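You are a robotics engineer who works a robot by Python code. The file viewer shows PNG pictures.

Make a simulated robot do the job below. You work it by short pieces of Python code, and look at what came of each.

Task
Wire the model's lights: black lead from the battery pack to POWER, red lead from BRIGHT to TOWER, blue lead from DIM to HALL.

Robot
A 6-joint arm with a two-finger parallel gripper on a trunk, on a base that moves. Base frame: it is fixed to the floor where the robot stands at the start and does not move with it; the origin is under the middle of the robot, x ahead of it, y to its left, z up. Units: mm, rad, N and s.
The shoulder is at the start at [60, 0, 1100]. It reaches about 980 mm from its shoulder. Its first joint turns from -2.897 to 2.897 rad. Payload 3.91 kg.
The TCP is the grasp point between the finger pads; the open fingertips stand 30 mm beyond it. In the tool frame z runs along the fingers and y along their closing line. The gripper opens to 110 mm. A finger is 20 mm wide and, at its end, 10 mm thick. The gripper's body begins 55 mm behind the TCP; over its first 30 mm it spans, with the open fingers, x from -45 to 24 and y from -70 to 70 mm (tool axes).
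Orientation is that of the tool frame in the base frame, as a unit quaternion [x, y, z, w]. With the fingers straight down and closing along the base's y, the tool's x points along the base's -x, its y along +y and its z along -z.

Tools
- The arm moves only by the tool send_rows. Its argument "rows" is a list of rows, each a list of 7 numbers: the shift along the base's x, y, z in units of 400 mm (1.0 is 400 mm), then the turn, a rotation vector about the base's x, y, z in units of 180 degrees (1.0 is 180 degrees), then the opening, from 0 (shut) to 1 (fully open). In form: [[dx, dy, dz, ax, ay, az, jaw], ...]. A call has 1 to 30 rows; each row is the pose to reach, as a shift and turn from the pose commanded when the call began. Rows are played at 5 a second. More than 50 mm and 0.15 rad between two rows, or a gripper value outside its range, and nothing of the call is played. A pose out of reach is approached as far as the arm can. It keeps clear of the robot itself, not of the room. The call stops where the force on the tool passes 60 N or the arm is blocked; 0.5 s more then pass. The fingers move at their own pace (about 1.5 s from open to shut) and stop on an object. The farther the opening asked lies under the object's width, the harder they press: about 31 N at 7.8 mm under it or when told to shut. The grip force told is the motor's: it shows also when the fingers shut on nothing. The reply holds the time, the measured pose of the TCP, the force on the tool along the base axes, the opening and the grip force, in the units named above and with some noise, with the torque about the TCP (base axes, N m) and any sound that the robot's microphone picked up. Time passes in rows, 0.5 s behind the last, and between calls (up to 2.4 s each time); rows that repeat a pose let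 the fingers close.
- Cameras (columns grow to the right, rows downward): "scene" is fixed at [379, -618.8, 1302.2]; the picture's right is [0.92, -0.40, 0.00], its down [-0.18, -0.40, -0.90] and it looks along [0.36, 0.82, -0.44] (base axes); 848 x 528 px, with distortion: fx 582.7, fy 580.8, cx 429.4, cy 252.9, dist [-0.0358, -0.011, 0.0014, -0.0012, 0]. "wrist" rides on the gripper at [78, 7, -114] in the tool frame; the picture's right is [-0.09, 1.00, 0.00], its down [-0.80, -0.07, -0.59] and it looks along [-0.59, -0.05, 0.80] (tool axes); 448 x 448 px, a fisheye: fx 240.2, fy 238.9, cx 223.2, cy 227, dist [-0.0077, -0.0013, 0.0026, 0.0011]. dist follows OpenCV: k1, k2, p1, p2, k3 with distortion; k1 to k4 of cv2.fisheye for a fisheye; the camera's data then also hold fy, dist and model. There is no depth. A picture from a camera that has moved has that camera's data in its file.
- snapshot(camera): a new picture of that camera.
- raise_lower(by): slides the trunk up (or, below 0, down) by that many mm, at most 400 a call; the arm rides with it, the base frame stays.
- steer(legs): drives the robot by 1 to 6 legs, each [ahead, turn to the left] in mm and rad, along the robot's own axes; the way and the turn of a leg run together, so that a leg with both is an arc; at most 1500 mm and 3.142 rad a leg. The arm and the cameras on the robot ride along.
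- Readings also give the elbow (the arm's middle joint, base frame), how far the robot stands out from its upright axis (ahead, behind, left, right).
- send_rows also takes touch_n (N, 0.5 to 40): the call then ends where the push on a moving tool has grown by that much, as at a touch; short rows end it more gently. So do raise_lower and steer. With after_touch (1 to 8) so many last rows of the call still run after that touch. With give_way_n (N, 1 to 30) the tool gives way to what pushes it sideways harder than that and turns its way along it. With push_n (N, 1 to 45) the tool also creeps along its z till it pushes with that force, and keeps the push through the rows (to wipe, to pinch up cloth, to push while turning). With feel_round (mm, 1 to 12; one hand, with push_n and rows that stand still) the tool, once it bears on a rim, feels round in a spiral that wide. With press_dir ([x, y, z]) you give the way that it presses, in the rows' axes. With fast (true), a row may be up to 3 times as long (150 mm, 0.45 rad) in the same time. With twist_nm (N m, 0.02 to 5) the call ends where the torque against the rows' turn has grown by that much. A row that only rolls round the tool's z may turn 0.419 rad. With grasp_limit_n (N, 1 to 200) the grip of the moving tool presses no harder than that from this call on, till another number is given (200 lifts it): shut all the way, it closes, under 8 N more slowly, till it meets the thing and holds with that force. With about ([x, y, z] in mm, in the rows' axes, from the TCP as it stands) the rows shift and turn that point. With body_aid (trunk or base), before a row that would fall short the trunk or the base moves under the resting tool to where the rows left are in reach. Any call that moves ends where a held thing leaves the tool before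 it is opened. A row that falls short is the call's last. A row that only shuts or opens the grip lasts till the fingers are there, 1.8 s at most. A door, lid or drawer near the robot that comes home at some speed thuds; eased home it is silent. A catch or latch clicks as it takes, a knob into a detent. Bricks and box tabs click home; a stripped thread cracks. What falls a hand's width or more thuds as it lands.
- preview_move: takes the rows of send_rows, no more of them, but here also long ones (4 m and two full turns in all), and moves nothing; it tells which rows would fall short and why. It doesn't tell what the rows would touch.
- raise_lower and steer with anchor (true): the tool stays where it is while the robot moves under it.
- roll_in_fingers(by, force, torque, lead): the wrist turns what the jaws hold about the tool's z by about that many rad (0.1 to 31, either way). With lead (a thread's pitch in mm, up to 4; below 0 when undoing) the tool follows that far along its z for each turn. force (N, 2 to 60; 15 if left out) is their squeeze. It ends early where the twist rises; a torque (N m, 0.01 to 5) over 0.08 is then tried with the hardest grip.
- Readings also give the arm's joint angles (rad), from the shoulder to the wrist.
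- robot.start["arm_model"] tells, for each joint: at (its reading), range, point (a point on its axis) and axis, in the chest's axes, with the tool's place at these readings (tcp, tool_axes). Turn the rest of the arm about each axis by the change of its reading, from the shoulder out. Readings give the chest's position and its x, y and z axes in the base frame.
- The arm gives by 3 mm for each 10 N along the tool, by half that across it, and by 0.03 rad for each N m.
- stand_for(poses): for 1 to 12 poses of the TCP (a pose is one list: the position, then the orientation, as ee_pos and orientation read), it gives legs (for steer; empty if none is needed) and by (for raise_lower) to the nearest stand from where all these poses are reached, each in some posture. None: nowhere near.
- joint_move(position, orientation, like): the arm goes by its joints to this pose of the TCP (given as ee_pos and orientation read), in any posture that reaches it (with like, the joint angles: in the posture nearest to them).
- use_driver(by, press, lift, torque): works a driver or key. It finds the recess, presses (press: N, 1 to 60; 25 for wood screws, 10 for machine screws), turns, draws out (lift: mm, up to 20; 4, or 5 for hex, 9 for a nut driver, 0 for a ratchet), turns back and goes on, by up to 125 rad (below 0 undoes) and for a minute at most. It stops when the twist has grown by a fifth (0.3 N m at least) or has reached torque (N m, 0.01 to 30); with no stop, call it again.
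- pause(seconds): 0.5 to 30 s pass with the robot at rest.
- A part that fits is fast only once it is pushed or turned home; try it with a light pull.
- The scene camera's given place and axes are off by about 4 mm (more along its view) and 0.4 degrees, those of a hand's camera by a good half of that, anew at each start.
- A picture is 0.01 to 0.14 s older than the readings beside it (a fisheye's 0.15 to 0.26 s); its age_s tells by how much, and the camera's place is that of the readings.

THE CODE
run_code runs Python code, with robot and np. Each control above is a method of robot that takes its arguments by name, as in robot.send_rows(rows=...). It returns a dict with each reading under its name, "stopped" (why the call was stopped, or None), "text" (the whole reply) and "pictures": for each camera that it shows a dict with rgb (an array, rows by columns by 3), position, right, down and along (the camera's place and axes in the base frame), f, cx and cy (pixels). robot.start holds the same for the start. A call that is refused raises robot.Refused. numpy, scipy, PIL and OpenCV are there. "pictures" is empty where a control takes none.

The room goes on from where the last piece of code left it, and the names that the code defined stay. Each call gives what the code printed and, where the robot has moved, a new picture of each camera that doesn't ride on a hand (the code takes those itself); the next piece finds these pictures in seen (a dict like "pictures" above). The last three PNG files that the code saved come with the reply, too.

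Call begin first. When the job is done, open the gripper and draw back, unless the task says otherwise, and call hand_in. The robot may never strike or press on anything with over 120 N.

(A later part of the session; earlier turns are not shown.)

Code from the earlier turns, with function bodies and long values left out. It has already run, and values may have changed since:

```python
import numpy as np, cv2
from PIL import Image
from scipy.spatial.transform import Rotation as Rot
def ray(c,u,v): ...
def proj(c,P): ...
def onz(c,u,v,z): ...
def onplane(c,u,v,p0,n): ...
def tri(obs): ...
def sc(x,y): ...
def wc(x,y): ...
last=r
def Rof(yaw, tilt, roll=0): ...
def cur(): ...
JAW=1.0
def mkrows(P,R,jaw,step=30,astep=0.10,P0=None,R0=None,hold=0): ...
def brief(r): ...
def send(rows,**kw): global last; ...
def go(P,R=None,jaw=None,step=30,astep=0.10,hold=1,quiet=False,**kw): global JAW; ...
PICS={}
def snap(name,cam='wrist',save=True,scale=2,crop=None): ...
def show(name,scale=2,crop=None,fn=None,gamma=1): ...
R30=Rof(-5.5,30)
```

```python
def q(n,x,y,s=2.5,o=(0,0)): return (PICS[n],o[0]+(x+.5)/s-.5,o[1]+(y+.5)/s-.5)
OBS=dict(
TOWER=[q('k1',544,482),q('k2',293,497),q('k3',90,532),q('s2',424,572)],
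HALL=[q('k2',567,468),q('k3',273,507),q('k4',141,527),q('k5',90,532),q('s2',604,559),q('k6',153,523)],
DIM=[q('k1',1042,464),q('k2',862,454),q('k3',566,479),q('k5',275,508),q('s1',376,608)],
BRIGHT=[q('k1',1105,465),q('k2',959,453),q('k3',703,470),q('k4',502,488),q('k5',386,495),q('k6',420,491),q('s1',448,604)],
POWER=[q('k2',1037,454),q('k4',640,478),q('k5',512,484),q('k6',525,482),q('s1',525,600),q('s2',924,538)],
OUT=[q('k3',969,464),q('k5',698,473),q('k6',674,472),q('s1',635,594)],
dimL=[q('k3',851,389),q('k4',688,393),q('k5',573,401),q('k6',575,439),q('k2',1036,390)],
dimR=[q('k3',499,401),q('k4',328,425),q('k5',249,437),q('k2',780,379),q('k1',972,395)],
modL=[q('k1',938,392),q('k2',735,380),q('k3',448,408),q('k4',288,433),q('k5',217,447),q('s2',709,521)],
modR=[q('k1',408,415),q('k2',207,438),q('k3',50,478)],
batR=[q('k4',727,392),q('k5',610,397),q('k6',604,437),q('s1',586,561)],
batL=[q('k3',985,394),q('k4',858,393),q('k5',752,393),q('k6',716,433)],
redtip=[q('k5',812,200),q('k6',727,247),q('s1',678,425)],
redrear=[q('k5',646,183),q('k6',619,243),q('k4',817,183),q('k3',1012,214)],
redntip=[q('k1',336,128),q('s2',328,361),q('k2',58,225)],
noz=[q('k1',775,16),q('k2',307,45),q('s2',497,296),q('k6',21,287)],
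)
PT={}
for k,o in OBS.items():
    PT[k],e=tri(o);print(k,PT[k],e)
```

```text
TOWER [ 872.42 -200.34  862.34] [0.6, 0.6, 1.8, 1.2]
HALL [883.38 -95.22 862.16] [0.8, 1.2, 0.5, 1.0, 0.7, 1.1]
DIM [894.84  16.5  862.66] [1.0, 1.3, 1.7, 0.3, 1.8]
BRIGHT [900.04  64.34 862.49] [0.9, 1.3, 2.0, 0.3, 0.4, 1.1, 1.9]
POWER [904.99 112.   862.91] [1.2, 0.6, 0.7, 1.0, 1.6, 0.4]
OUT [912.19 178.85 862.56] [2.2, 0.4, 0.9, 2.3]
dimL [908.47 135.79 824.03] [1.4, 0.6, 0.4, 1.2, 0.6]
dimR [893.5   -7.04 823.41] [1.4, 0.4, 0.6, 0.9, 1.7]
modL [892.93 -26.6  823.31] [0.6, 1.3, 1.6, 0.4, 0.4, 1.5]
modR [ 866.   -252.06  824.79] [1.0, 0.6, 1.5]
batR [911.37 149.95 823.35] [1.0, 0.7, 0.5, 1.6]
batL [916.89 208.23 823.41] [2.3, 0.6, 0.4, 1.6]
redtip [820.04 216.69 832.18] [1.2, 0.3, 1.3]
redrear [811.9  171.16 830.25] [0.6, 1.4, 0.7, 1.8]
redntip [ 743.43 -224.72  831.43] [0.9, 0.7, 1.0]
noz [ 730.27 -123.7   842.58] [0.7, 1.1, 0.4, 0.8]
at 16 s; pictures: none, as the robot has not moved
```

```python
def topview(name,cx,cy,half,z,ppm,fn=None,grid=10,gamma=1,marks=()):
    # up = +x, left = +y
    c=PICS[name];n=int(2*half*ppm)
    j,i=np.meshgrid(np.arange(n),np.arange(n))
    X=cx+half-(i+.5)/ppm;Y=cy+half-(j+.5)/ppm
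    uv=proj(c,np.stack([X.ravel(),Y.ravel(),np.full(X.size,z)],1)).reshape(n,n,2).astype(np.float32)
    im=cv2.remap((255*(c['rgb']/255.)**gamma).astype(np.uint8),uv[...,0],uv[...,1],cv2.INTER_CUBIC)
    im=np.ascontiguousarray(im)
    for x in range(int(np.ceil((cx-half)/grid))*grid,int(cx+half),grid):
        r=int((cx+half-x)*ppm);cv2.line(im,(0,r),(12,r),(255,255,0),1);cv2.putText(im,str(x),(14,r+4),0,.4,(255,255,0),1)
    for y in range(int(np.ceil((cy-half)/grid))*grid,int(cy+half),grid):
        r=int((cy+half-y)*ppm);cv2.line(im,(r,0),(r,12),(255,255,0),1);cv2.putText(im,str(y),(r-12,26),0,.4,(255,255,0),1)
    for m in marks: cv2.circle(im,(int((cy+half-m[1])*ppm),int((cx+half-m[0])*ppm)),2,(255,0,255),-1)
    if fn: Image.fromarray(im).save(fn)
    return im
go([790,140,990],Rof(-5.5,5),quiet=True)
go([810,190,950],Rof(80,20),jaw=0.5);snap('r1',scale=2.5)
go([815,215,910],Rof(80,0));snap('r2',scale=2.5)
ims=[topview(n,815,193,35,831,8) for n in ['k5','k6','r1','r2']]
Image.fromarray(np.vstack([np.hstack(ims[:2]),np.hstack(ims[2:])])).save('t.png')
```

```text
t 20.9 pos [809.9, 189.3, 949.2] F [0.0, 0.4, 0.5] M [-0.01, -0.02, -0.01] grip 54.8 0.1 stop None
t 22.3 pos [813.3, 213.8, 909.5] F [-0.4, 0.7, -0.1] M [0.0, -0.03, 0.02] grip 54.8 0.0 stop None
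at 22 s; pictures: scene, r1.png, r2.png, t.png
```

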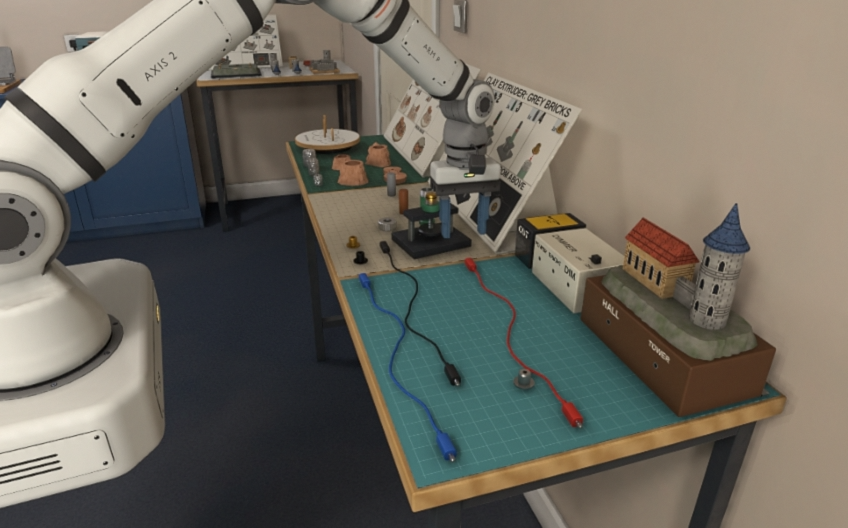

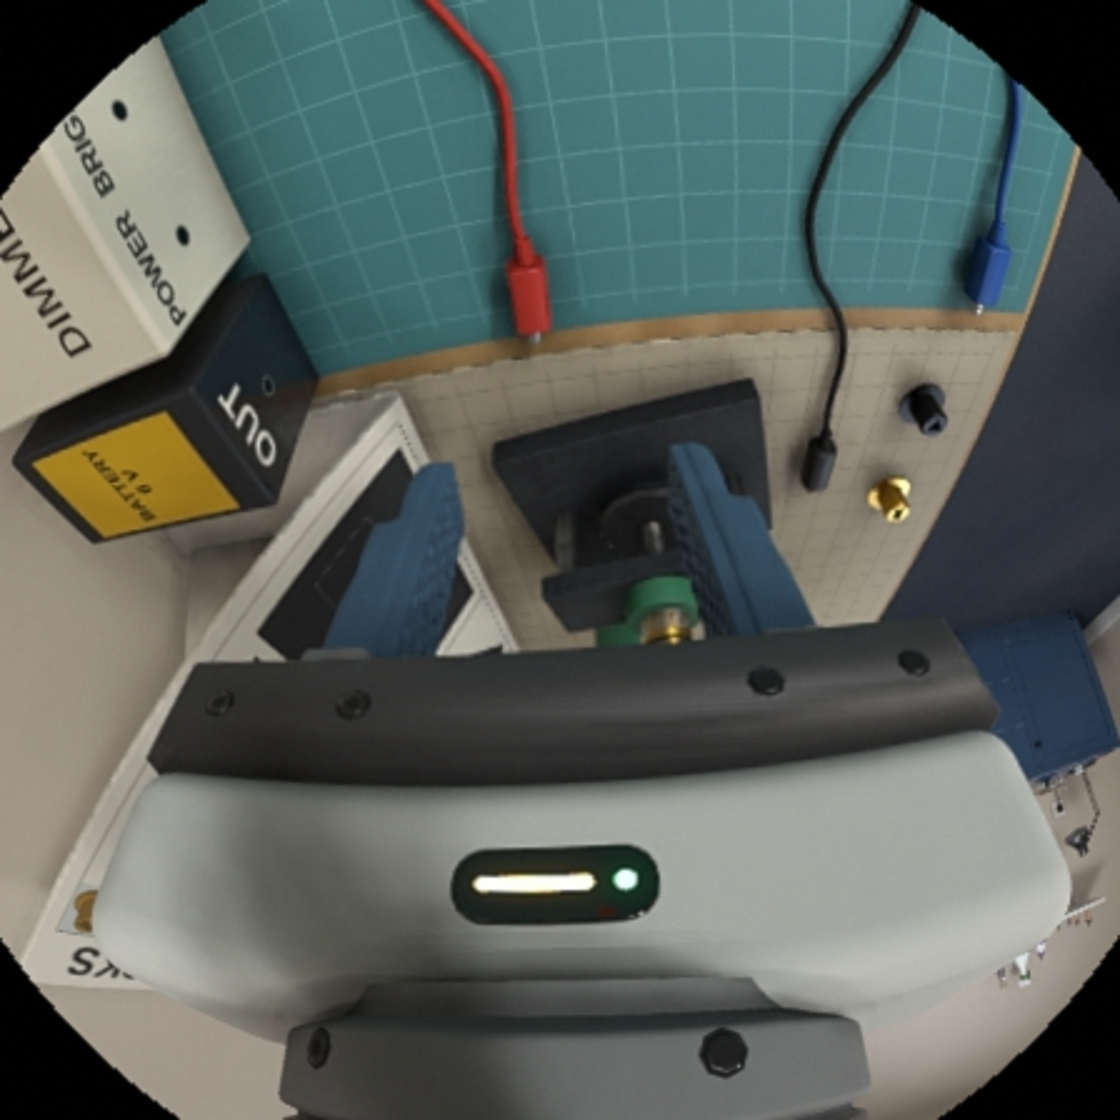

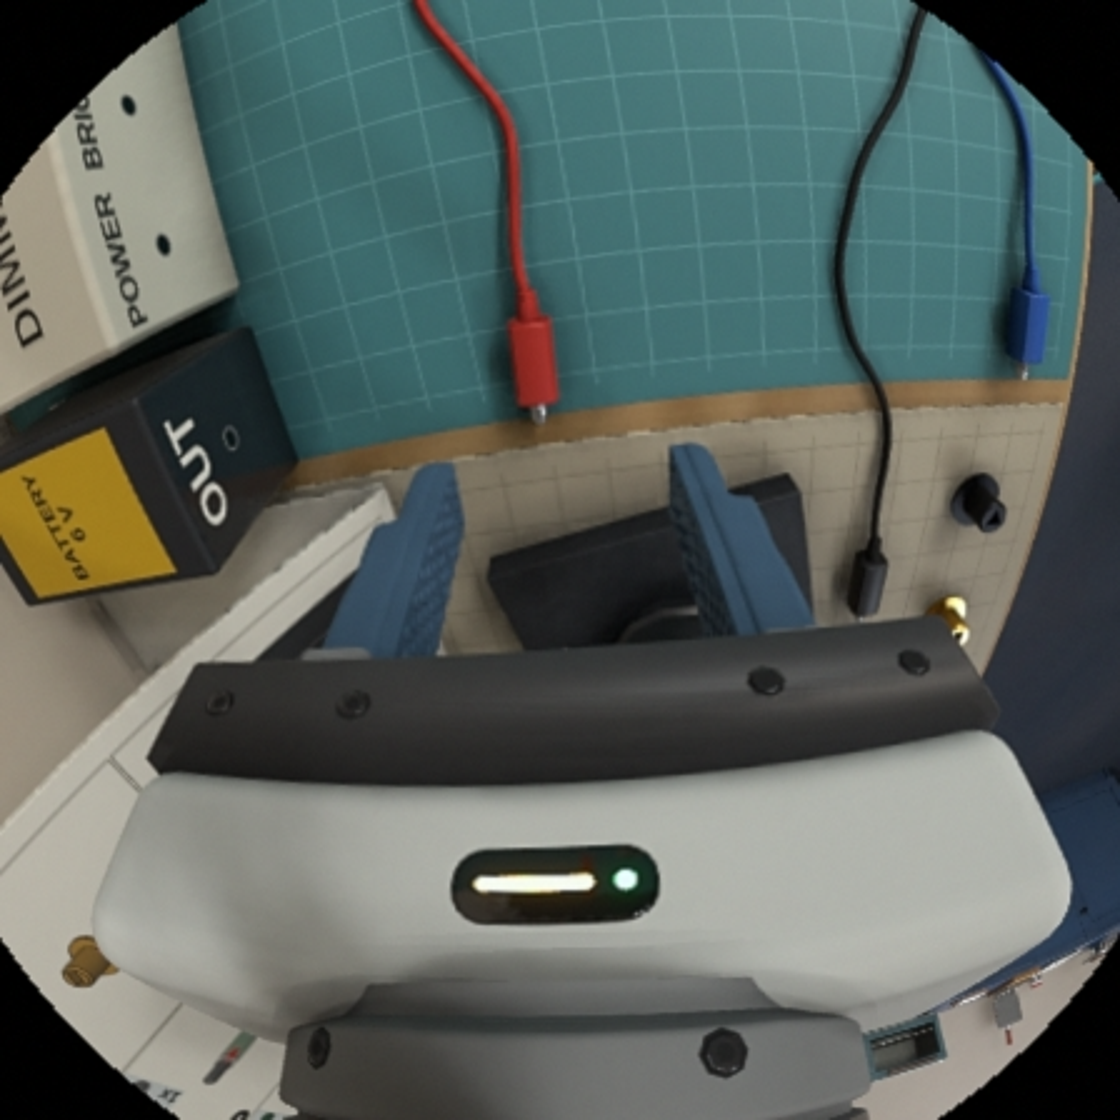

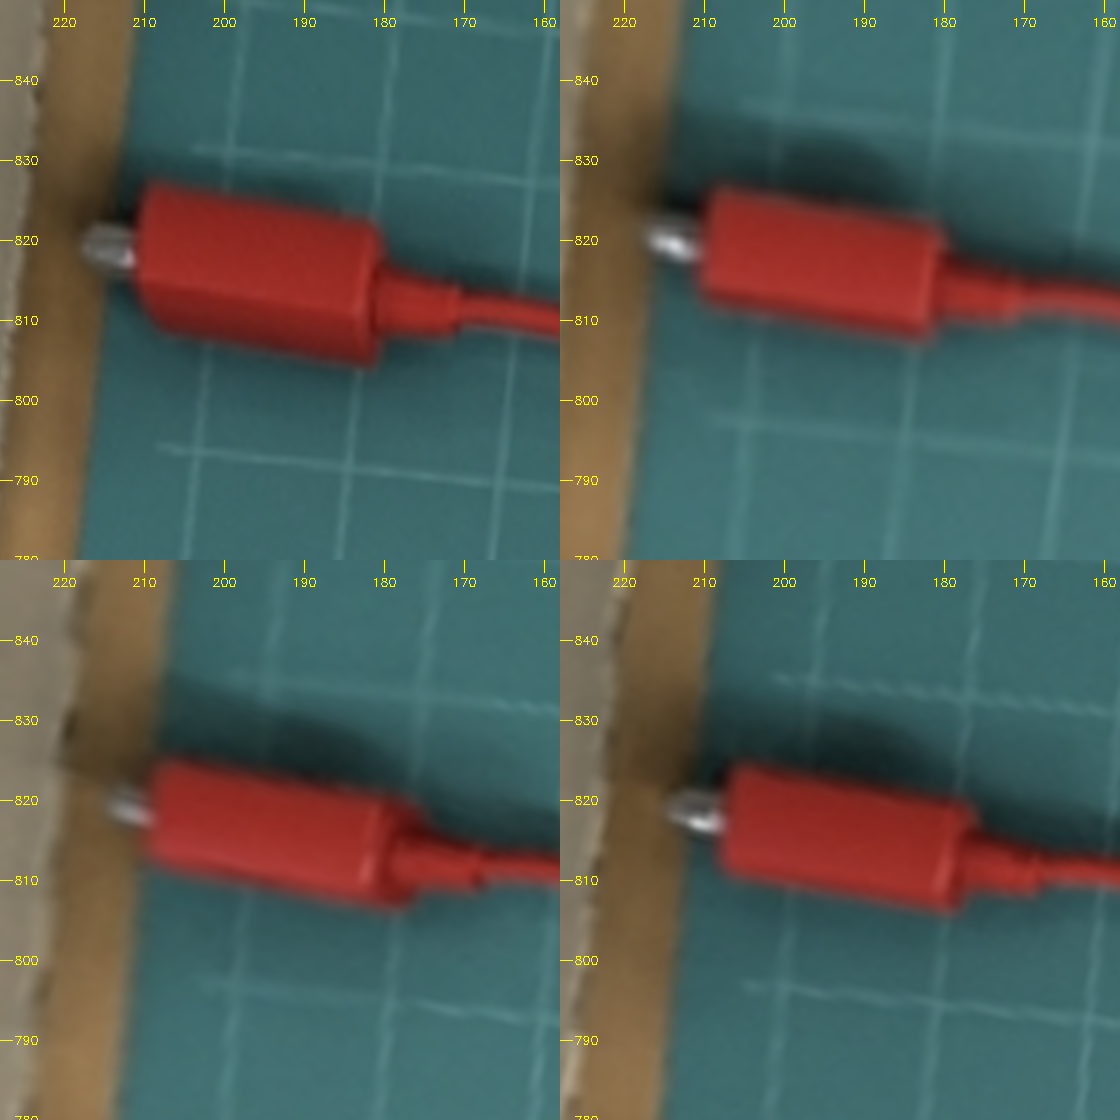

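```python
from scipy.optimize import least_squares
OBS['BRIGHT']+=[q('r1',119,110),q('r2',128,105)]
OBS['POWER']+=[q('r1',182,235),q('r2',163,245)]
OBS['OUT']+=[q('r1',268,385),q('r2',231,437)]
OBS['dimL']+=[q('r1',249,241),q('r2',238,287)]
OBS['batR']+=[q('r1',262,274),q('r2',246,327)]
OBS['batL']+=[q('r1',319,378),q('r2',298,463)]
OBS['redrear']+=[q('r1',523,238),q('r2',526,291)]
OBS['ext_a']=[q('r1',752,380),q('r2',788,476),q('s1',741,267),q('k6',805,58)]
OBS['bluetip']=[q('r1',979,311),q('r2',1024,377),q('s1',662,75)]
OBS['bnoz']=[q('r1',934,424),q('r2',993,518),q('s1',786,100)]
OBS['batlab1']=[q('r1',166,410),q('r2',106,429),q('k5',636,583),q('k6',627,550)]
OBS['batlab2']=[q('r1',241,511),q('r2',177,567),q('k5',771,575),q('k6',743,545)]
def refine(c,u,v,r=2.6):
    g=c['rgb'].astype(float).mean(2)
    for _ in range(4):
        y,x=np.mgrid[int(v)-6:int(v)+8,int(u)-6:int(u)+8];G=g[y,x];d=np.hypot(x-u,y-v)
        bg=np.median(G[(d>5)&(d<6.5)]);w=np.clip(bg-G-8,0,None)*(d<5)
        u,v=(w*x).sum()/w.sum(),(w*y).sum()/w.sum()
    return c,u,v
for k in ['DIM','BRIGHT','POWER']:
    new=[refine(*o) for o in OBS[k]]
    print(k,[np.round(np.array(a[1:])-b[1:],1).tolist() for a,b in zip(new,OBS[k])])
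    OBS[k]=[a if np.hypot(a[1]-b[1],a[2]-b[2])<.8 else b for a,b in zip(new,OBS[k])]
def camR(c): return np.stack([c['right'],c['down'],c['along']],1)
def adj(c,m,e=np.zeros(6)):
    d=dict(c);Rc=camR(c);U,_,V=np.linalg.svd(Rc);Rc=U@V
    d['position']=c['position']+Rc@m[:3]+e[:3]
    R2=Rot.from_rotvec(e[3:]).as_matrix()@Rc@Rot.from_rotvec(m[3:]).as_matrix()
    d['right'],d['down'],d['along']=R2.T;return d
def bundle(OBS,sp=.4,sr=.0015):
    keys=list(OBS);cams=[]
    for k in keys:
        for o in OBS[k]:
            if not any(o[0] is c for c in cams): cams.append(o[0])
    L=[[] for c in cams]
    for j,k in enumerate(keys):
        for o in OBS[k]: L[[o[0] is c for c in cams].index(True)].append((j,o[1],o[2]))
    L=[np.array(l) for l in L];nc=len(cams)
    def f(x):
        m=x[:6];E=x[6:6+6*nc].reshape(nc,6);P=x[6+6*nc:].reshape(-1,3)
        r=[m[:3]/2,m[3:]/.004,(E[:,:3]/sp).ravel(),(E[:,3:]/sr).ravel()]
        for c,e,l in zip(cams,E,L): r.append(((proj(adj(c,m,e),P[l[:,0].astype(int)])-l[:,1:])/.4).ravel())
        return np.concatenate(r)
    x0=np.concatenate([np.zeros(6+6*nc)]+[tri(OBS[k])[0] for k in keys])
    s=least_squares(f,x0,loss='soft_l1',x_scale='jac')
    C=np.linalg.inv(s.jac.T@s.jac);sd=np.sqrt(np.diag(C))
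    print('mount',s.x[:3],np.degrees(s.x[3:6]),'sd',sd[:3],np.degrees(sd[3:6]),'rms px',.4*np.sqrt(np.mean(s.fun[6+6*nc:]**2)))
    E=s.x[6:6+6*nc].reshape(nc,6);print('pose corr rms',np.sqrt((E[:,:3]**2).mean(0)),np.sqrt((E[:,3:]**2).mean(0))*1000)
    P=s.x[6+6*nc:].reshape(-1,3)
    return s.x[:6],dict(zip(keys,P))
MOUNT,PT=bundle(OBS)
for k in PT: print(k,PT[k])
```

```text
DIM [[-0.1, -0.1], [-0.3, -0.1], [-0.2, -0.1], [0.0, -0.3], [-0.0, -0.0]]
Traceback (most recent call last):
  File "code10", line 23, in <module>
    new=[refine(*o) for o in OBS[k]]
         ~~~~~~^^^^
  File "code10", line 18, in refine
    y,x=np.mgrid[int(v)-6:int(v)+8,int(u)-6:int(u)+8];G=g[y,x];d=np.hypot(x-u,y-v)
                                                        ~^^^^^
IndexError: index 448 is out of bounds for axis 1 with size 448
at 22 s; pictures: none, as the robot has not moved
```

```python
def refine(c,u,v):
    if not(8<u<438 and 8<v<438): return c,u,v
    g=c['rgb'].astype(float).mean(2)
    for _ in range(4):
        y,x=np.mgrid[int(v)-6:int(v)+8,int(u)-6:int(u)+8];G=g[y,x];d=np.hypot(x-u,y-v)
        bg=np.median(G[(d>5)&(d<6.5)]);w=np.clip(bg-G-8,0,None)*(d<5)
        u,v=(w*x).sum()/w.sum(),(w*y).sum()/w.sum()
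    return c,u,v
for k in ['BRIGHT','POWER']:
    new=[refine(*o) for o in OBS[k]]
    print(k,[np.round(np.array(a[1:])-b[1:],1).tolist() for a,b in zip(new,OBS[k])])
    OBS[k]=[a if np.hypot(a[1]-b[1],a[2]-b[2])<.8 else b for a,b in zip(new,OBS[k])]
def camR(c): return np.stack([c['right'],c['down'],c['along']],1)
def adj(c,m,e=np.zeros(6)):
    d=dict(c);Rc=camR(c);U,_,V=np.linalg.svd(Rc);Rc=U@V
    d['position']=c['position']+Rc@m[:3]+e[:3]
    R2=Rot.from_rotvec(e[3:]).as_matrix()@Rc@Rot.from_rotvec(m[3:]).as_matrix()
    d['right'],d['down'],d['along']=R2.T;return d
def bundle(OBS,sp=.4,sr=.0015):
    keys=list(OBS);cams=[]
    for k in keys:
        for o in OBS[k]:
            if not any(o[0] is c for c in cams): cams.append(o[0])
    L=[[] for c in cams]
    for j,k in enumerate(keys):
        for o in OBS[k]: L[[o[0] is c for c in cams].index(True)].append((j,o[1],o[2]))
    L=[np.array(l) for l in L];nc=len(cams)
    def f(x):
        m=x[:6];E=x[6:6+6*nc].reshape(nc,6);P=x[6+6*nc:].reshape(-1,3)
        r=[m[:3]/2,m[3:]/.004,(E[:,:3]/sp).ravel(),(E[:,3:]/sr).ravel()]
        for c,e,l in zip(cams,E,L): r.append(((proj(adj(c,m,e),P[l[:,0].astype(int)])-l[:,1:])/.4).ravel())
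        return np.concatenate(r)
    x0=np.concatenate([np.zeros(6+6*nc)]+[tri(OBS[k])[0] for k in keys])
    s=least_squares(f,x0,loss='soft_l1',x_scale='jac',max_nfev=40)
    C=np.linalg.inv(s.jac.T@s.jac);sd=np.sqrt(np.diag(C))
    print('mount',s.x[:3],np.degrees(s.x[3:6]),'sd',sd[:3],np.degrees(sd[3:6]),'rms px',.4*np.sqrt(np.mean(s.fun[6+6*nc:]**2)))
    E=s.x[6:6+6*nc].reshape(nc,6);print('pose corr rms',np.sqrt((E[:,:3]**2).mean(0)),np.sqrt((E[:,3:]**2).mean(0))*1000)
    P=s.x[6+6*nc:].reshape(-1,3)
    return s.x[:6],dict(zip(keys,P))
MOUNT,PT=bundle(OBS)
for k in PT: print(k,PT[k])
for n,c in PICS.items():
    print(n,c['R'].inv().apply(c['position']-c['P']),np.degrees(Rot.from_matrix(c['R'].inv().as_matrix()@camR(c)).as_rotvec()))
```

```text
BRIGHT [[0.0, 0.0], [-0.2, -0.1], [-0.2, 0.3], [0.0, -0.0], [-0.3, 0.1], [0.2, -0.1], [0.1, 0.1], [0.1, 0.1], [0.0, 0.0]]
POWER [[-0.0, -0.2], [0.1, 0.1], [0.1, 0.2], [-0.3, -0.0], [0.0, -0.2], [-0.1, 0.2], [0.1, 0.1], [-0.0, -0.2]]
mount [-2.24 -0.82  2.51] [-0.08  0.13  0.02] sd [0.54 1.01 0.7 ] [0.13 0.11 0.1 ] rms px 0.3020202001128404
pose corr rms [0.6  0.16 0.18] [0.58 1.01 1.25]
TOWER [ 873.97 -201.8   860.87]
HALL [884.74 -96.64 860.87]
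DIM [896.27  14.92 861.12]
BRIGHT [900.94  62.73 861.34]
POWER [905.93 110.39 861.35]
OUT [912.64 176.85 861.52]
dimL [909.73 133.27 823.07]
dimR [895.11  -8.77 822.4 ]
modL [894.14 -28.29 822.33]
modR [ 869.01 -254.77  822.6 ]
batR [912.86 148.39 821.78]
batL [917.83 205.64 822.8 ]
redtip [820.26 214.68 831.42]
redrear [812.98 168.68 829.72]
redntip [ 744.84 -226.53  829.29]
noz [ 731.38 -125.53  840.54]
ext_a [735.27 260.2  824.4 ]
bluetip [627.49 230.84 831.12]
bnoz [645.18 288.67 842.04]
batlab1 [924.91 150.65 896.56]
batlab2 [929.82 199.82 897.22]
s1 [  78.28    7.7  -113.84] [-27.61 -30.19  91.54]
s2 [  78.75    7.73 -113.17] [-27.57 -30.29  91.57]
k1 [  78.07    7.58 -114.8 ] [-27.65 -30.19  91.4 ]
k2 [  79.04    7.05 -114.65] [-27.45 -30.15  91.52]
k3 [  80.47    7.83 -114.48] [-27.45 -30.09  91.57]
k4 [  78.34    8.33 -114.05] [-27.53 -30.29  91.58]
k5 [  79.4     9.16 -113.32] [-27.58 -30.18  91.43]
k6 [  78.8     7.75 -113.75] [-27.56 -30.    91.66]
r1 [  76.32    9.7  -113.78] [-27.39 -30.33  91.42]
r2 [  77.39    8.21 -114.2 ] [-27.6  -30.1   91.36]
at 22 s; pictures: none, as the robot has not moved
```

```python
for i in range(6):
    r=robot.pause(seconds=.5);s=robot.snapshot(camera='wrist');c=s['pictures']['wrist']
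    print(r['ee_pos'],r['orientation'],r['ft_force'],r['chest position'],r['joint angles'],c['position'],c['along'].tolist())
print(r['text']);print(s.keys())
last=r
```

```text
[813.1, 213.7, 909.6] [-0.642, 0.767, -0.003, 0.003] [0.3, 0.1, 1.0] [141.4, -0.3, 1100.1] [-0.337, 0.899, 0.0, 1.356, -0.005, 0.881, -1.054] [ 790.7  139.1 1023.8] [0.1601, 0.5727, -0.8039]
[813.1, 213.7, 909.6] [-0.643, 0.766, -0.003, 0.003] [0.1, -0.3, 0.0] [141.4, -0.2, 1100.1] [-0.337, 0.899, 0.0, 1.356, -0.005, 0.881, -1.054] [ 790.7  139.1 1023.8] [0.16, 0.5727, -0.8039]
[813.1, 213.7, 909.6] [-0.643, 0.766, -0.003, 0.003] [1.0, -0.4, 1.4] [141.4, -0.2, 1100.1] [-0.337, 0.899, 0.0, 1.356, -0.005, 0.881, -1.054] [ 790.7  139.1 1023.7] [0.16, 0.5727, -0.8039]
[813.1, 213.7, 909.6] [-0.643, 0.766, -0.003, 0.003] [-0.9, 0.1, -0.4] [141.4, -0.2, 1100.1] [-0.337, 0.899, 0.0, 1.356, -0.005, 0.881, -1.054] [ 790.7  139.1 1023.7] [0.16, 0.5727, -0.8039]
[813.1, 213.7, 909.6] [-0.642, 0.767, -0.003, 0.003] [0.0, -0.4, 0.3] [141.4, -0.2, 1100.1] [-0.337, 0.899, 0.0, 1.356, -0.005, 0.881, -1.054] [ 790.7  139.1 1023.7] [0.16, 0.5728, -0.8039]
[813.1, 213.7, 909.6] [-0.643, 0.766, -0.003, 0.003] [0.9, 0.2, -0.1] [141.4, -0.2, 1100.1] [-0.337, 0.899, 0.0, 1.356, -0.005, 0.881, -1.054] [ 790.7  139.1 1023.7] [0.16, 0.5728, -0.8039]
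clock: 25.3
ee_pos: [813.1, 213.7, 909.6]
orientation: [-0.643, 0.766, -0.003, 0.003]
ft_force: [0.9, 0.2, -0.1]
mean force: [-0.45, 0.08, 0.31]
moment: [-0.01, 0.02, 0.02]
grip_width: 54.8
gripper_force: 0.1
joint angles: [-0.337, 0.899, 0.0, 1.356, -0.005, 0.881, -1.054]
elbow: [518.8, 111.9, 1320.4]
trunk travel left (down, up): [-525.0, 85.0]
robot x, y, heading: [140.6, 0.5, -0.003]
stands out: [732.0, 260.0, 265.0, 263.0]
chest position: [141.4, -0.2, 1100.1]
chest axes: [[1.0, 0.0, -0.0002], [0.0, 1.0, -0.0001], [0.0002, 0.0001, 1.0]]
dict_keys(['stopped', 'text', 'taken', 'pictures'])
at 25 s; pictures: scene
```

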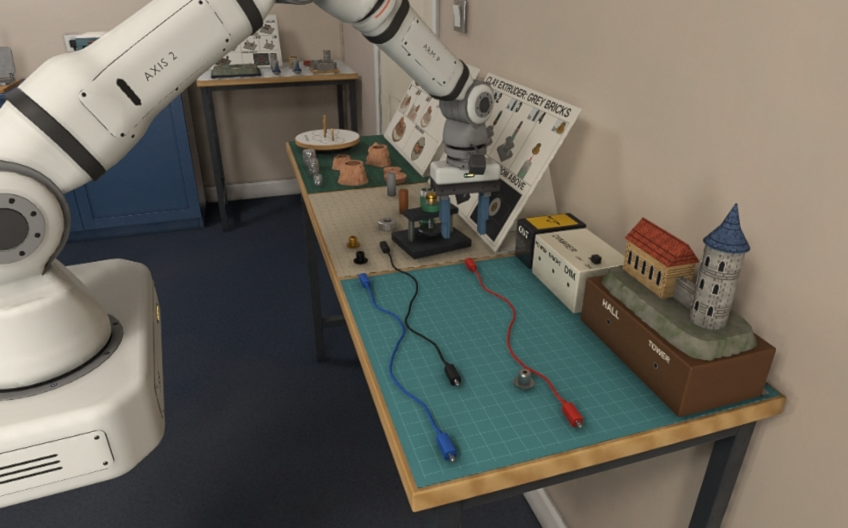

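```python
RAW={n:c for n,c in PICS.items()}
for n in RAW: PICS[n]=adj(RAW[n],MOUNT)
RCT=Rot.from_rotvec(np.radians([-27.55,-30.18,91.5]));OCT=np.array([78,7,-114.])
def snap(name,cam='wrist',save=True,scale=2.5,crop=None,gamma=1):
    c=robot.snapshot(camera=cam)['pictures'][cam];c['P'],c['R']=cur();RAW[name]=c
    if cam=='wrist':
        c['Rt']=Rot.from_matrix(camR(c))*RCT.inv();c['Pt']=c['position']-c['Rt'].apply(OCT)
        c=adj(c,MOUNT)
    PICS[name]=c
    if save: show(name,scale,crop,gamma=gamma)
    return c
ZT=822.5
BW,BH,BL,PL,PR=14.,14.,26.,9.5,2.75
def body_pts(w=None,h=None,l=None,rr=2.):
    w=w or BW;h=h or BH;l=l or BL
    pts=[]
    for sy in(-1,1):
        for sz in(-1,1):
            for a in np.radians([0,30,60,90]):
                y=sy*(w/2-rr+rr*np.cos(a));z=sz*(h/2-rr+rr*np.sin(a))
                pts+=[[-.7,y,z],[-l+.7,y,z],[0,y*.9,z*.9],[-l,y*.9,z*.9]]
    return np.array(pts)
def cyl(a0,a1,r):
    t=np.linspace(0,2*np.pi,16,endpoint=False)
    return np.array([[a,r*np.cos(k),r*np.sin(k)] for a in(a0,a1) for k in t])
def Rp(yaw,pitch=0,roll=0): return Rot.from_euler('z',yaw,degrees=True)*Rot.from_euler('y',-pitch,degrees=True)*Rot.from_euler('x',roll,degrees=True)
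def overlay(name,F,R,fn=None,half=40,s=7,gamma=1,extra=(),draw=True):
    c=PICS[name];F=np.array(F,float);u0=np.round(proj(c,F+R.apply([-8,0,0]))).astype(int)-half
    im=Image.fromarray((255*(c['rgb']/255.)**gamma).astype(np.uint8)).crop((u0[0],u0[1],u0[0]+2*half,u0[1]+2*half)).resize((2*half*s,2*half*s),Image.BICUBIC)
    im=np.array(im);T=lambda P:(np.atleast_2d(proj(c,P))-u0+.5)*s-.5
    if draw:
      for pts,col in((body_pts(),(255,255,0)),(cyl(0,PL,PR),(0,255,0)),(cyl(-BL-10,-BL,3),(0,255,255))):
        h=cv2.convexHull(T(F+R.apply(pts)).astype(np.float32))
        cv2.polylines(im,[np.round(h).astype(np.int32)],True,col,1)
    for e in extra:
        for t in T(e): cv2.circle(im,(int(round(t[0])),int(round(t[1]))),1,(255,0,255),-1)
    if fn: Image.fromarray(im).save(fn)
    return im
def colmask(rgb,col):
    a=rgb.astype(float)+4;S=a.sum(2)
    if col=='red': m=(a[...,0]-a[...,1])/S;return np.clip((m+.02)/.3,0,1)
    if col=='blue': m=(a[...,2]-a[...,1])/S;return np.clip((m-.03)/.2,0,1)
    if col=='black': m=(a[...,1]-a[...,0])/S;return np.clip((.13-m)/.12,0,1)*np.clip((330-S)/120,0,1)
def sdf(c,P,G):
    h=cv2.convexHull(proj(c,P).astype(np.float32),returnPoints=False)[:,0];h=proj(c,P)[h]
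    e=np.roll(h,-1,0)-h;n=np.stack([e[:,1],-e[:,0]],1);n/=np.linalg.norm(n,axis=1)[:,None]+1e-9
    if ((h.mean(0)-h)*n).sum()>0:n=-n
    return (G@n.T-(h*n).sum(1)).max(1)
def fitplug(names,col,F0,yaw0,size=False):
    D=[]
    for n in names:
        c=PICS[n];uv=proj(c,np.array(F0)+Rp(yaw0).apply(body_pts()));lo=np.clip(uv.min(0)-7,0,447).astype(int);hi=np.clip(uv.max(0)+7,0,447).astype(int)
        y,x=np.mgrid[lo[1]:hi[1],lo[0]:hi[0]];G=np.stack([x.ravel(),y.ravel()],1).astype(float)
        D.append((c,G,colmask(c['rgb'],col)[y,x].ravel()))
    def f(x,sig):
        r=[];R=Rp(x[2]);F=np.array([x[0],x[1],x[6] if size else F0[2]])
        B=body_pts(*x[3:6]) if size else body_pts();l=x[5] if size else BL
        for c,G,m in D:
            d=np.minimum(sdf(c,F+R.apply(B),G),sdf(c,F+R.apply(cyl(-l-10,-l+1,3)),G))
            r.append(1/(1+np.exp(np.clip(d/sig,-30,30)))-m)
        return np.concatenate(r)
    x=np.array([F0[0],F0[1],yaw0]+([BW,BH,BL,F0[2]] if size else []),float)
    for sig in(2,.6): x=least_squares(f,x,args=(sig,),diff_step=None,x_scale=1).x
    return x
print(fitplug(['k4','k5','k6','r1','r2'],'red',[818.5,206,829.5],80,True))
x=fitplug(['r2'],'red',[818.5,206,829.5],80);print(x)
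ims=[overlay(n,[x[0],x[1],829.5],Rp(x[2])) for n in ['k5','k6','r1','r2']]
Image.fromarray(np.vstack([np.hstack(ims[:2]),np.hstack(ims[2:])])).save('t.png')
```

```text
[819.99 207.47  80.13  13.48  11.66  29.63 829.04]
[819.22 205.26  80.52]
at 25 s; pictures: t.png
```

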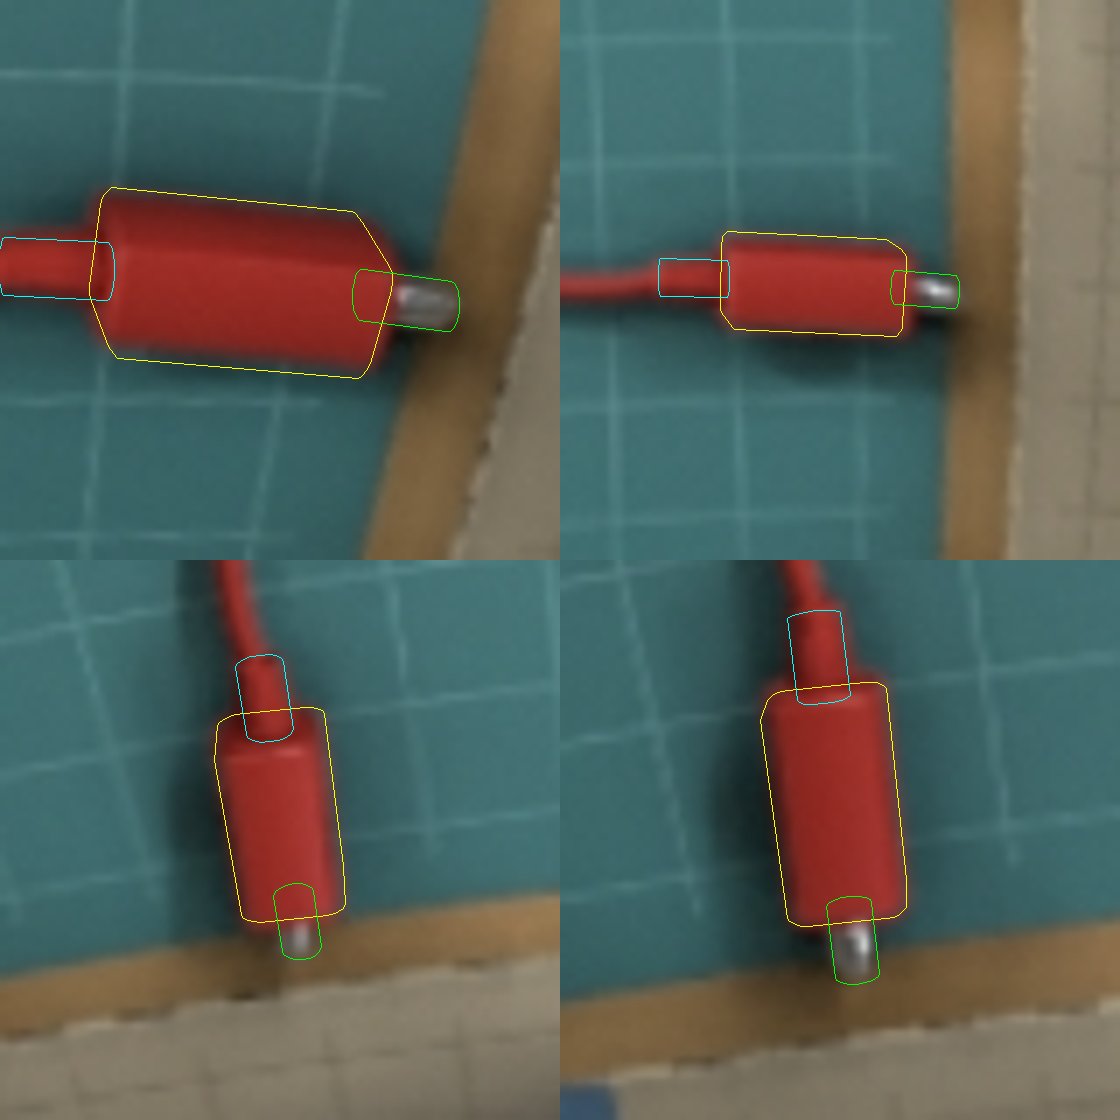

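```python
BW,BH,BL,PL=13.5,12.,28.5,8.
ZP=828.8
x=fitplug(['r2'],'red',[819.5,206.5,ZP],80);print(x)
TILT=20;AG=15.5
def grasp_pose(x,clear=1.2,tilt=None,ag=None,zt=None):
    t=np.radians(TILT if tilt is None else tilt);ag=ag or AG;zt=zt or ZT
    a=np.array([np.cos(np.radians(x[2])),np.sin(np.radians(x[2])),0])
    P=np.array([x[0],x[1],zt+clear+10*np.sin(t)+30*np.cos(t)])-a*(ag+30*np.sin(t))
    return P,Rof(x[2],np.degrees(t))
def rel(d,rv=(0,0,0),n=1,hold=0,jaw=None,quiet=False,**kw):
    global JAW
    if jaw is not None: JAW=jaw
    d=np.array(d,float);rv=np.array(rv,float)
    rows=[[float(v) for v in list(d*i/n/400)+list(rv*i/n/np.pi)+[JAW]] for i in range(1,n+1)]
    r=send(rows+[rows[-1]]*hold,**kw)
    if not quiet or r['stopped']: brief(r)
    return r
G,RG=grasp_pose(x);print(G)
go(G+[0,0,25],RG,jaw=.3,hold=3);c=snap('g0');print(c['Pt']-c['P'])
x=fitplug(['g0'],'red',[x[0],x[1],ZP],x[2]);print(x)
overlay('g0',[x[0],x[1],ZP],Rp(x[2]),'t.png',half=60)
```

```text
[819.52 206.39  80.39]
[815.22 180.99 855.31]
t 27.6 pos [816.7, 183.3, 882.6] F [-0.2, 0.5, 0.1] M [0.0, -0.01, 0.04] grip 32.9 0.0 stop None
[-1.25 -0.1  -1.13]
[820.85 206.2   80.53]
at 28 s; pictures: scene, g0.png, t.png
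```

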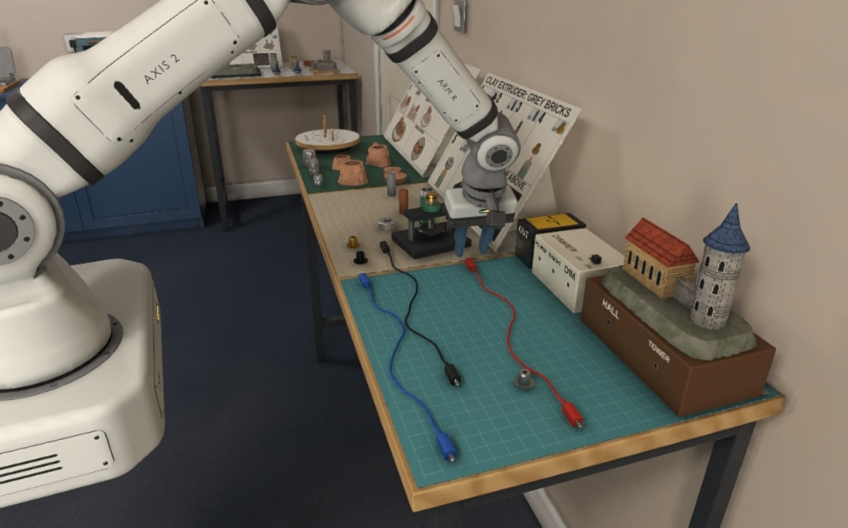

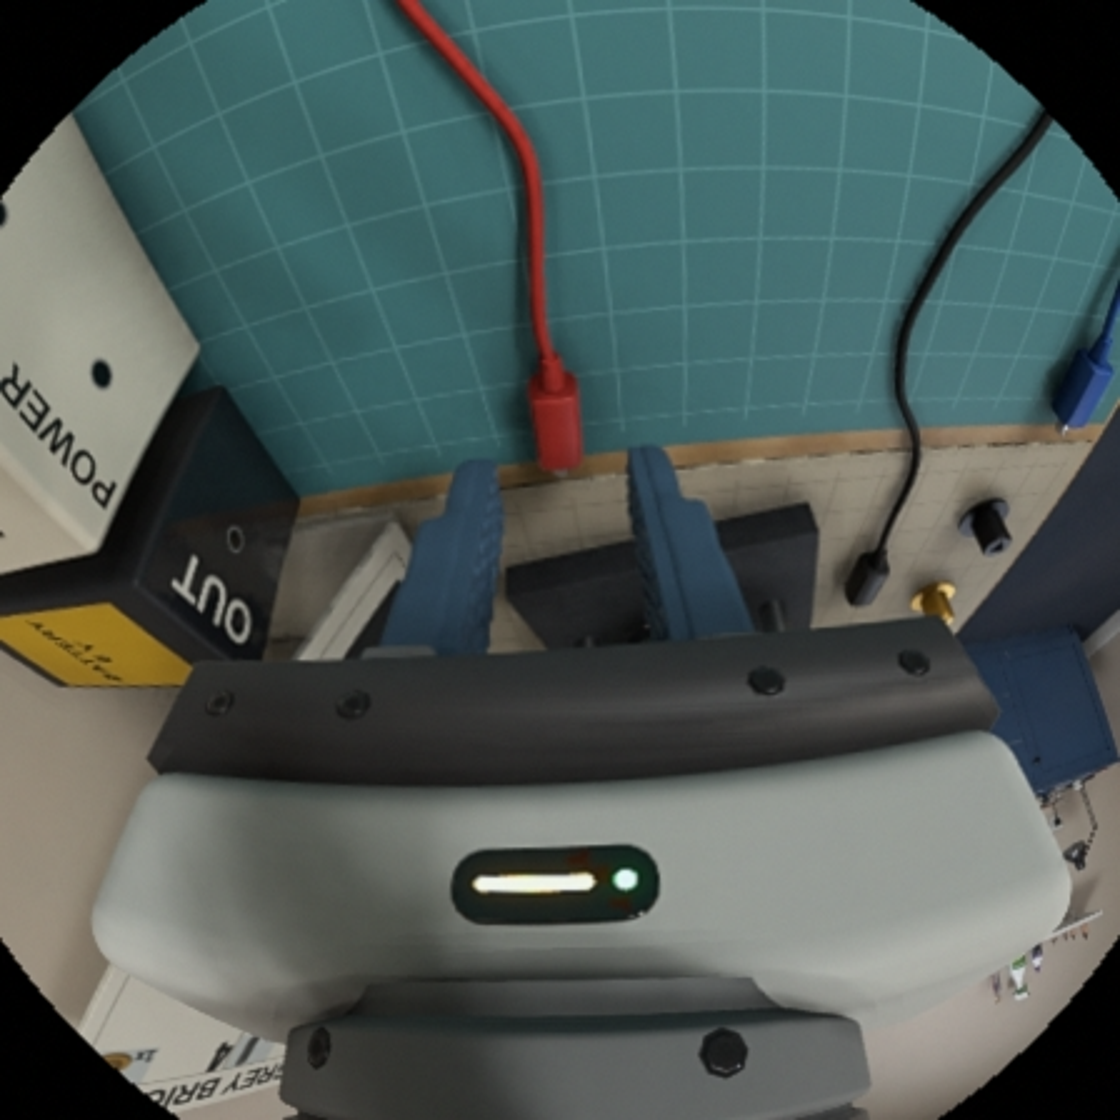

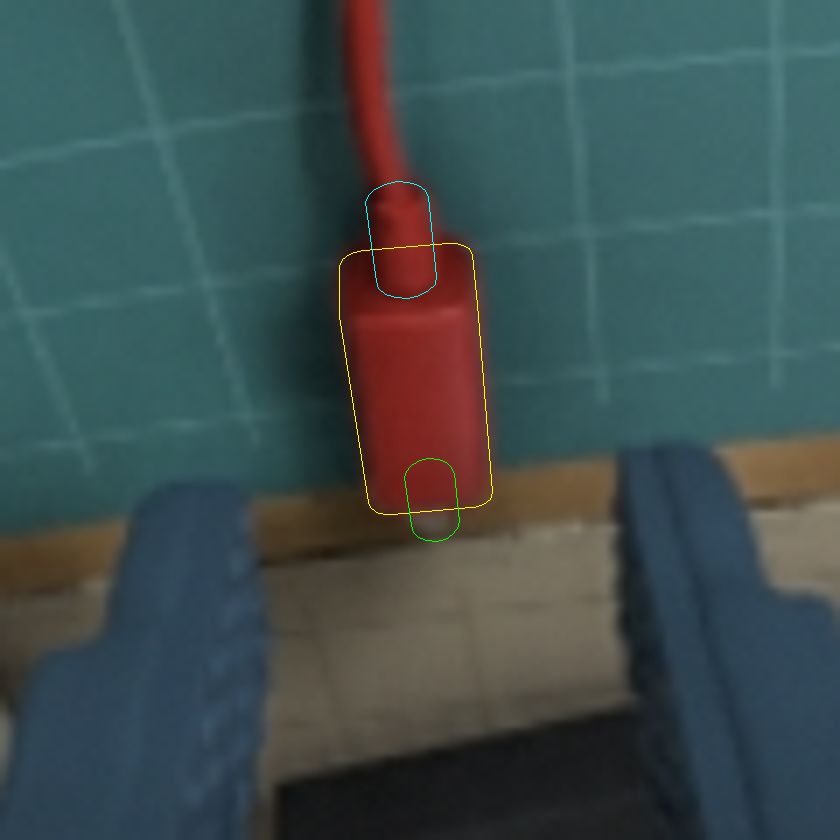

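```python
def fingers(c,w):
    return c['Pt']+c['Rt'].apply([[x,s*w/2,z] for s in(-1,1) for x in(-10,10) for z in(30,20,10,0)])
c=PICS['g0']
overlay('g0',[x[0],x[1],ZP],Rp(x[2]),'t0.png',half=60,extra=[fingers(c,33)])
G,RG=grasp_pose(x);print(G)
rel(G+[0,0,6]-c['Pt'],n=3,hold=2)
c=snap('g1',save=False);print(c['Pt'],c['Pt']-c['P'])
r=rel([0,0,-11],n=22,touch_n=2.5);print(r['text'])
c=snap('g2',save=False);print(c['Pt'],c['Pt']-c['P'])
overlay('g2',[x[0],x[1],ZP],Rp(x[2]),'t.png',half=60,extra=[fingers(c,33)])
```

```text
[816.61 180.79 855.31]
t 28.7 pos [816.7, 180.7, 861.2] F [0.6, 0.2, -0.3] M [-0.01, -0.03, 0.01] grip 32.9 0.1 stop None
[816.14 182.03 860.35] [-0.56  1.33 -0.85]
t 33.1 pos [816.3, 179.8, 853.5] F [-0.2, 0.4, 1.5] M [-0.02, 0.01, 0.02] grip 32.8 0.0 stop stopped in row 19: the force on the tool changed by as much as was asked; the commanded pose now lies on the row's line, as far along as the tool got
clock: 33.1
ee_pos: [816.3, 179.8, 853.5]
orientation: [-0.636, 0.752, 0.112, 0.13]
ft_force: [-0.2, 0.4, 1.5]
moment: [-0.02, 0.01, 0.02]
grip_width: 32.8
gripper_force: 0.0
joint angles: [-0.182, 0.944, 0.0, 1.492, 0.55, 0.66, -1.653]
elbow: [544.0, 65.7, 1306.4]
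joints allow a turn about the tool's z of: [4.538, -1.222]
trunk travel left (down, up): [-525.0, 85.0]
robot x, y, heading: [140.6, 0.5, -0.003]
stands out: [732.0, 260.0, 263.0, 263.0]
chest position: [141.3, -0.3, 1100.1]
chest axes: [[1.0, 0.0, -0.0001], [0.0, 1.0, 0.0], [0.0001, 0.0, 1.0]]
stopped in row 19: the force on the tool changed by as much as was asked; the commanded pose now lies on the row's line, as far along as the tool got
[815.77 181.94 854.09] [-0.53  2.14  0.59]
at 33 s; pictures: scene, t0.png, t.png
```

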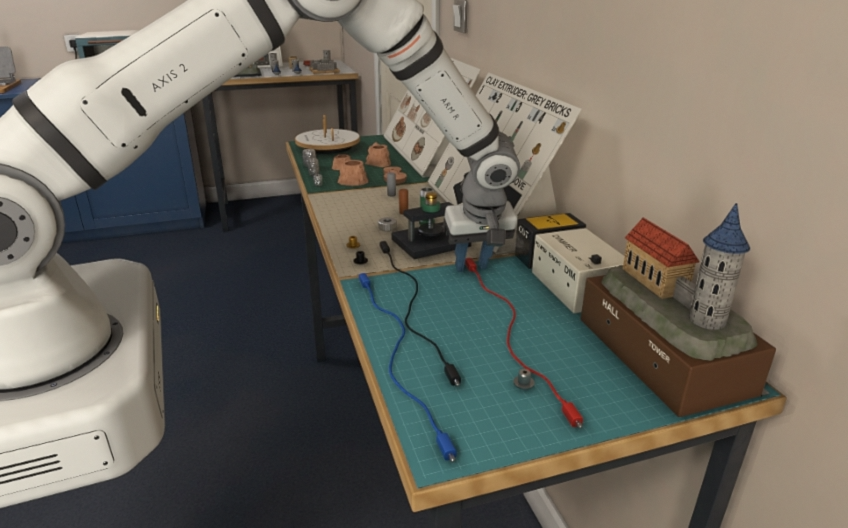

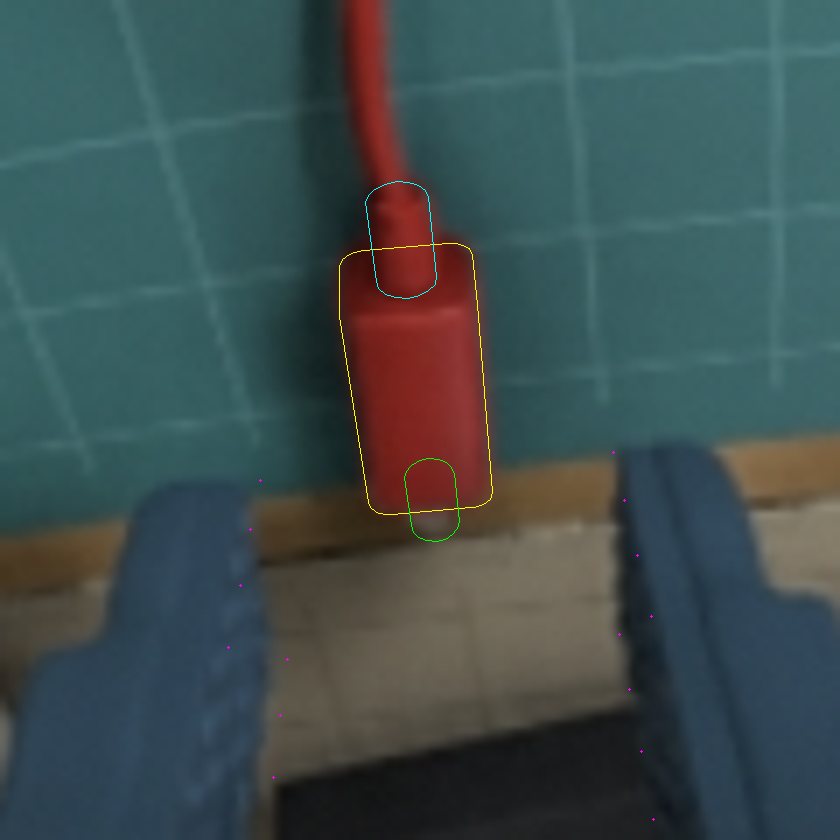

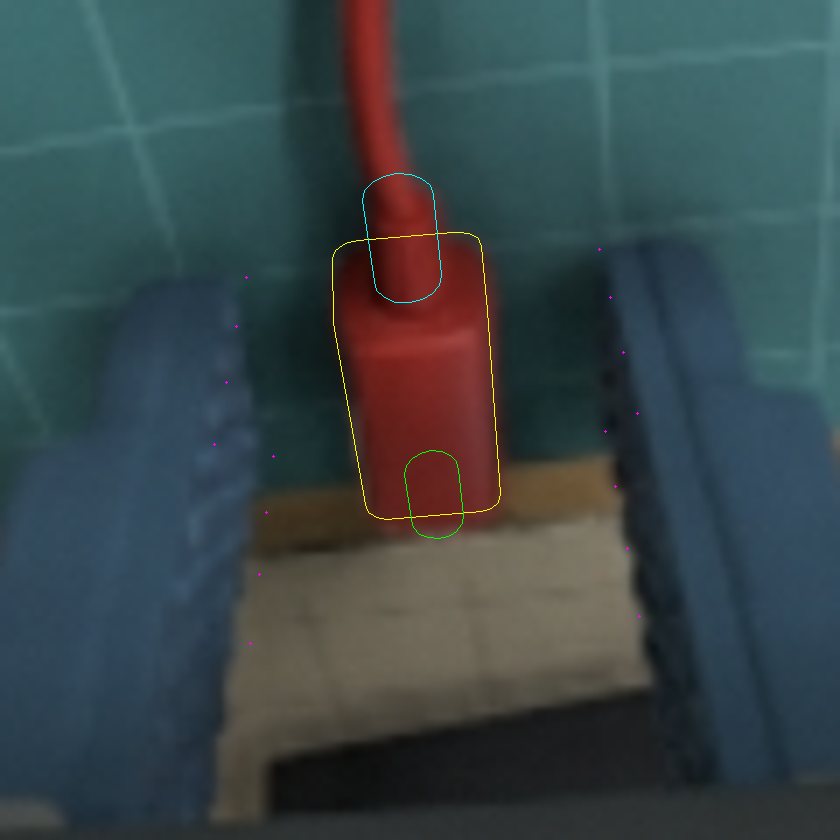

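```python
rel([0,0,1.8],n=1,hold=1)
rel([0,0,0],jaw=0,hold=5,grasp_limit_n=30)
c=snap('g3',save=False)
rel([0,0,40],n=4,hold=1)
c=snap('g4')
def inhand(c,Ft,pitch=0,yaw=0,tilt=None):
    # plug frame in tool frame -> base
    Rt=Rof(0,TILT if tilt is None else tilt).inv()*Rp(yaw,pitch)
    return c['Pt']+c['Rt'].apply(Ft),c['Rt']*Rt
def Ft_nom(ag=AG,clear=1.2,tilt=None):
    t=np.radians(TILT if tilt is None else tilt)
    return Rof(0,np.degrees(t)).inv().apply([ag+30*np.sin(t),0,6.2-(clear+10*np.sin(t)+30*np.cos(t))])
print(Ft_nom())
ims=[overlay(n,*inhand(PICS[n],Ft_nom()),half=40,s=8) for n in('g3','g4')]
Image.fromarray(np.hstack(ims)).save('t.png')
```

```text
t 33.7 pos [817.5, 180.3, 856.0] F [0.0, 0.4, 0.1] M [0.01, -0.01, 0.0] grip 32.9 0.1 stop None
t 35.5 pos [817.7, 180.3, 855.6] F [-0.5, -0.4, -0.3] M [0.01, -0.02, -0.01] grip 12.9 30.6 stop None
t 36.8 pos [817.0, 179.4, 894.6] F [-0.1, -0.2, -1.0] M [0.01, -0.01, -0.01] grip 12.9 30.8 stop None
[-15.11   0.    33.82]
at 37 s; pictures: scene, g4.png, t.png
```

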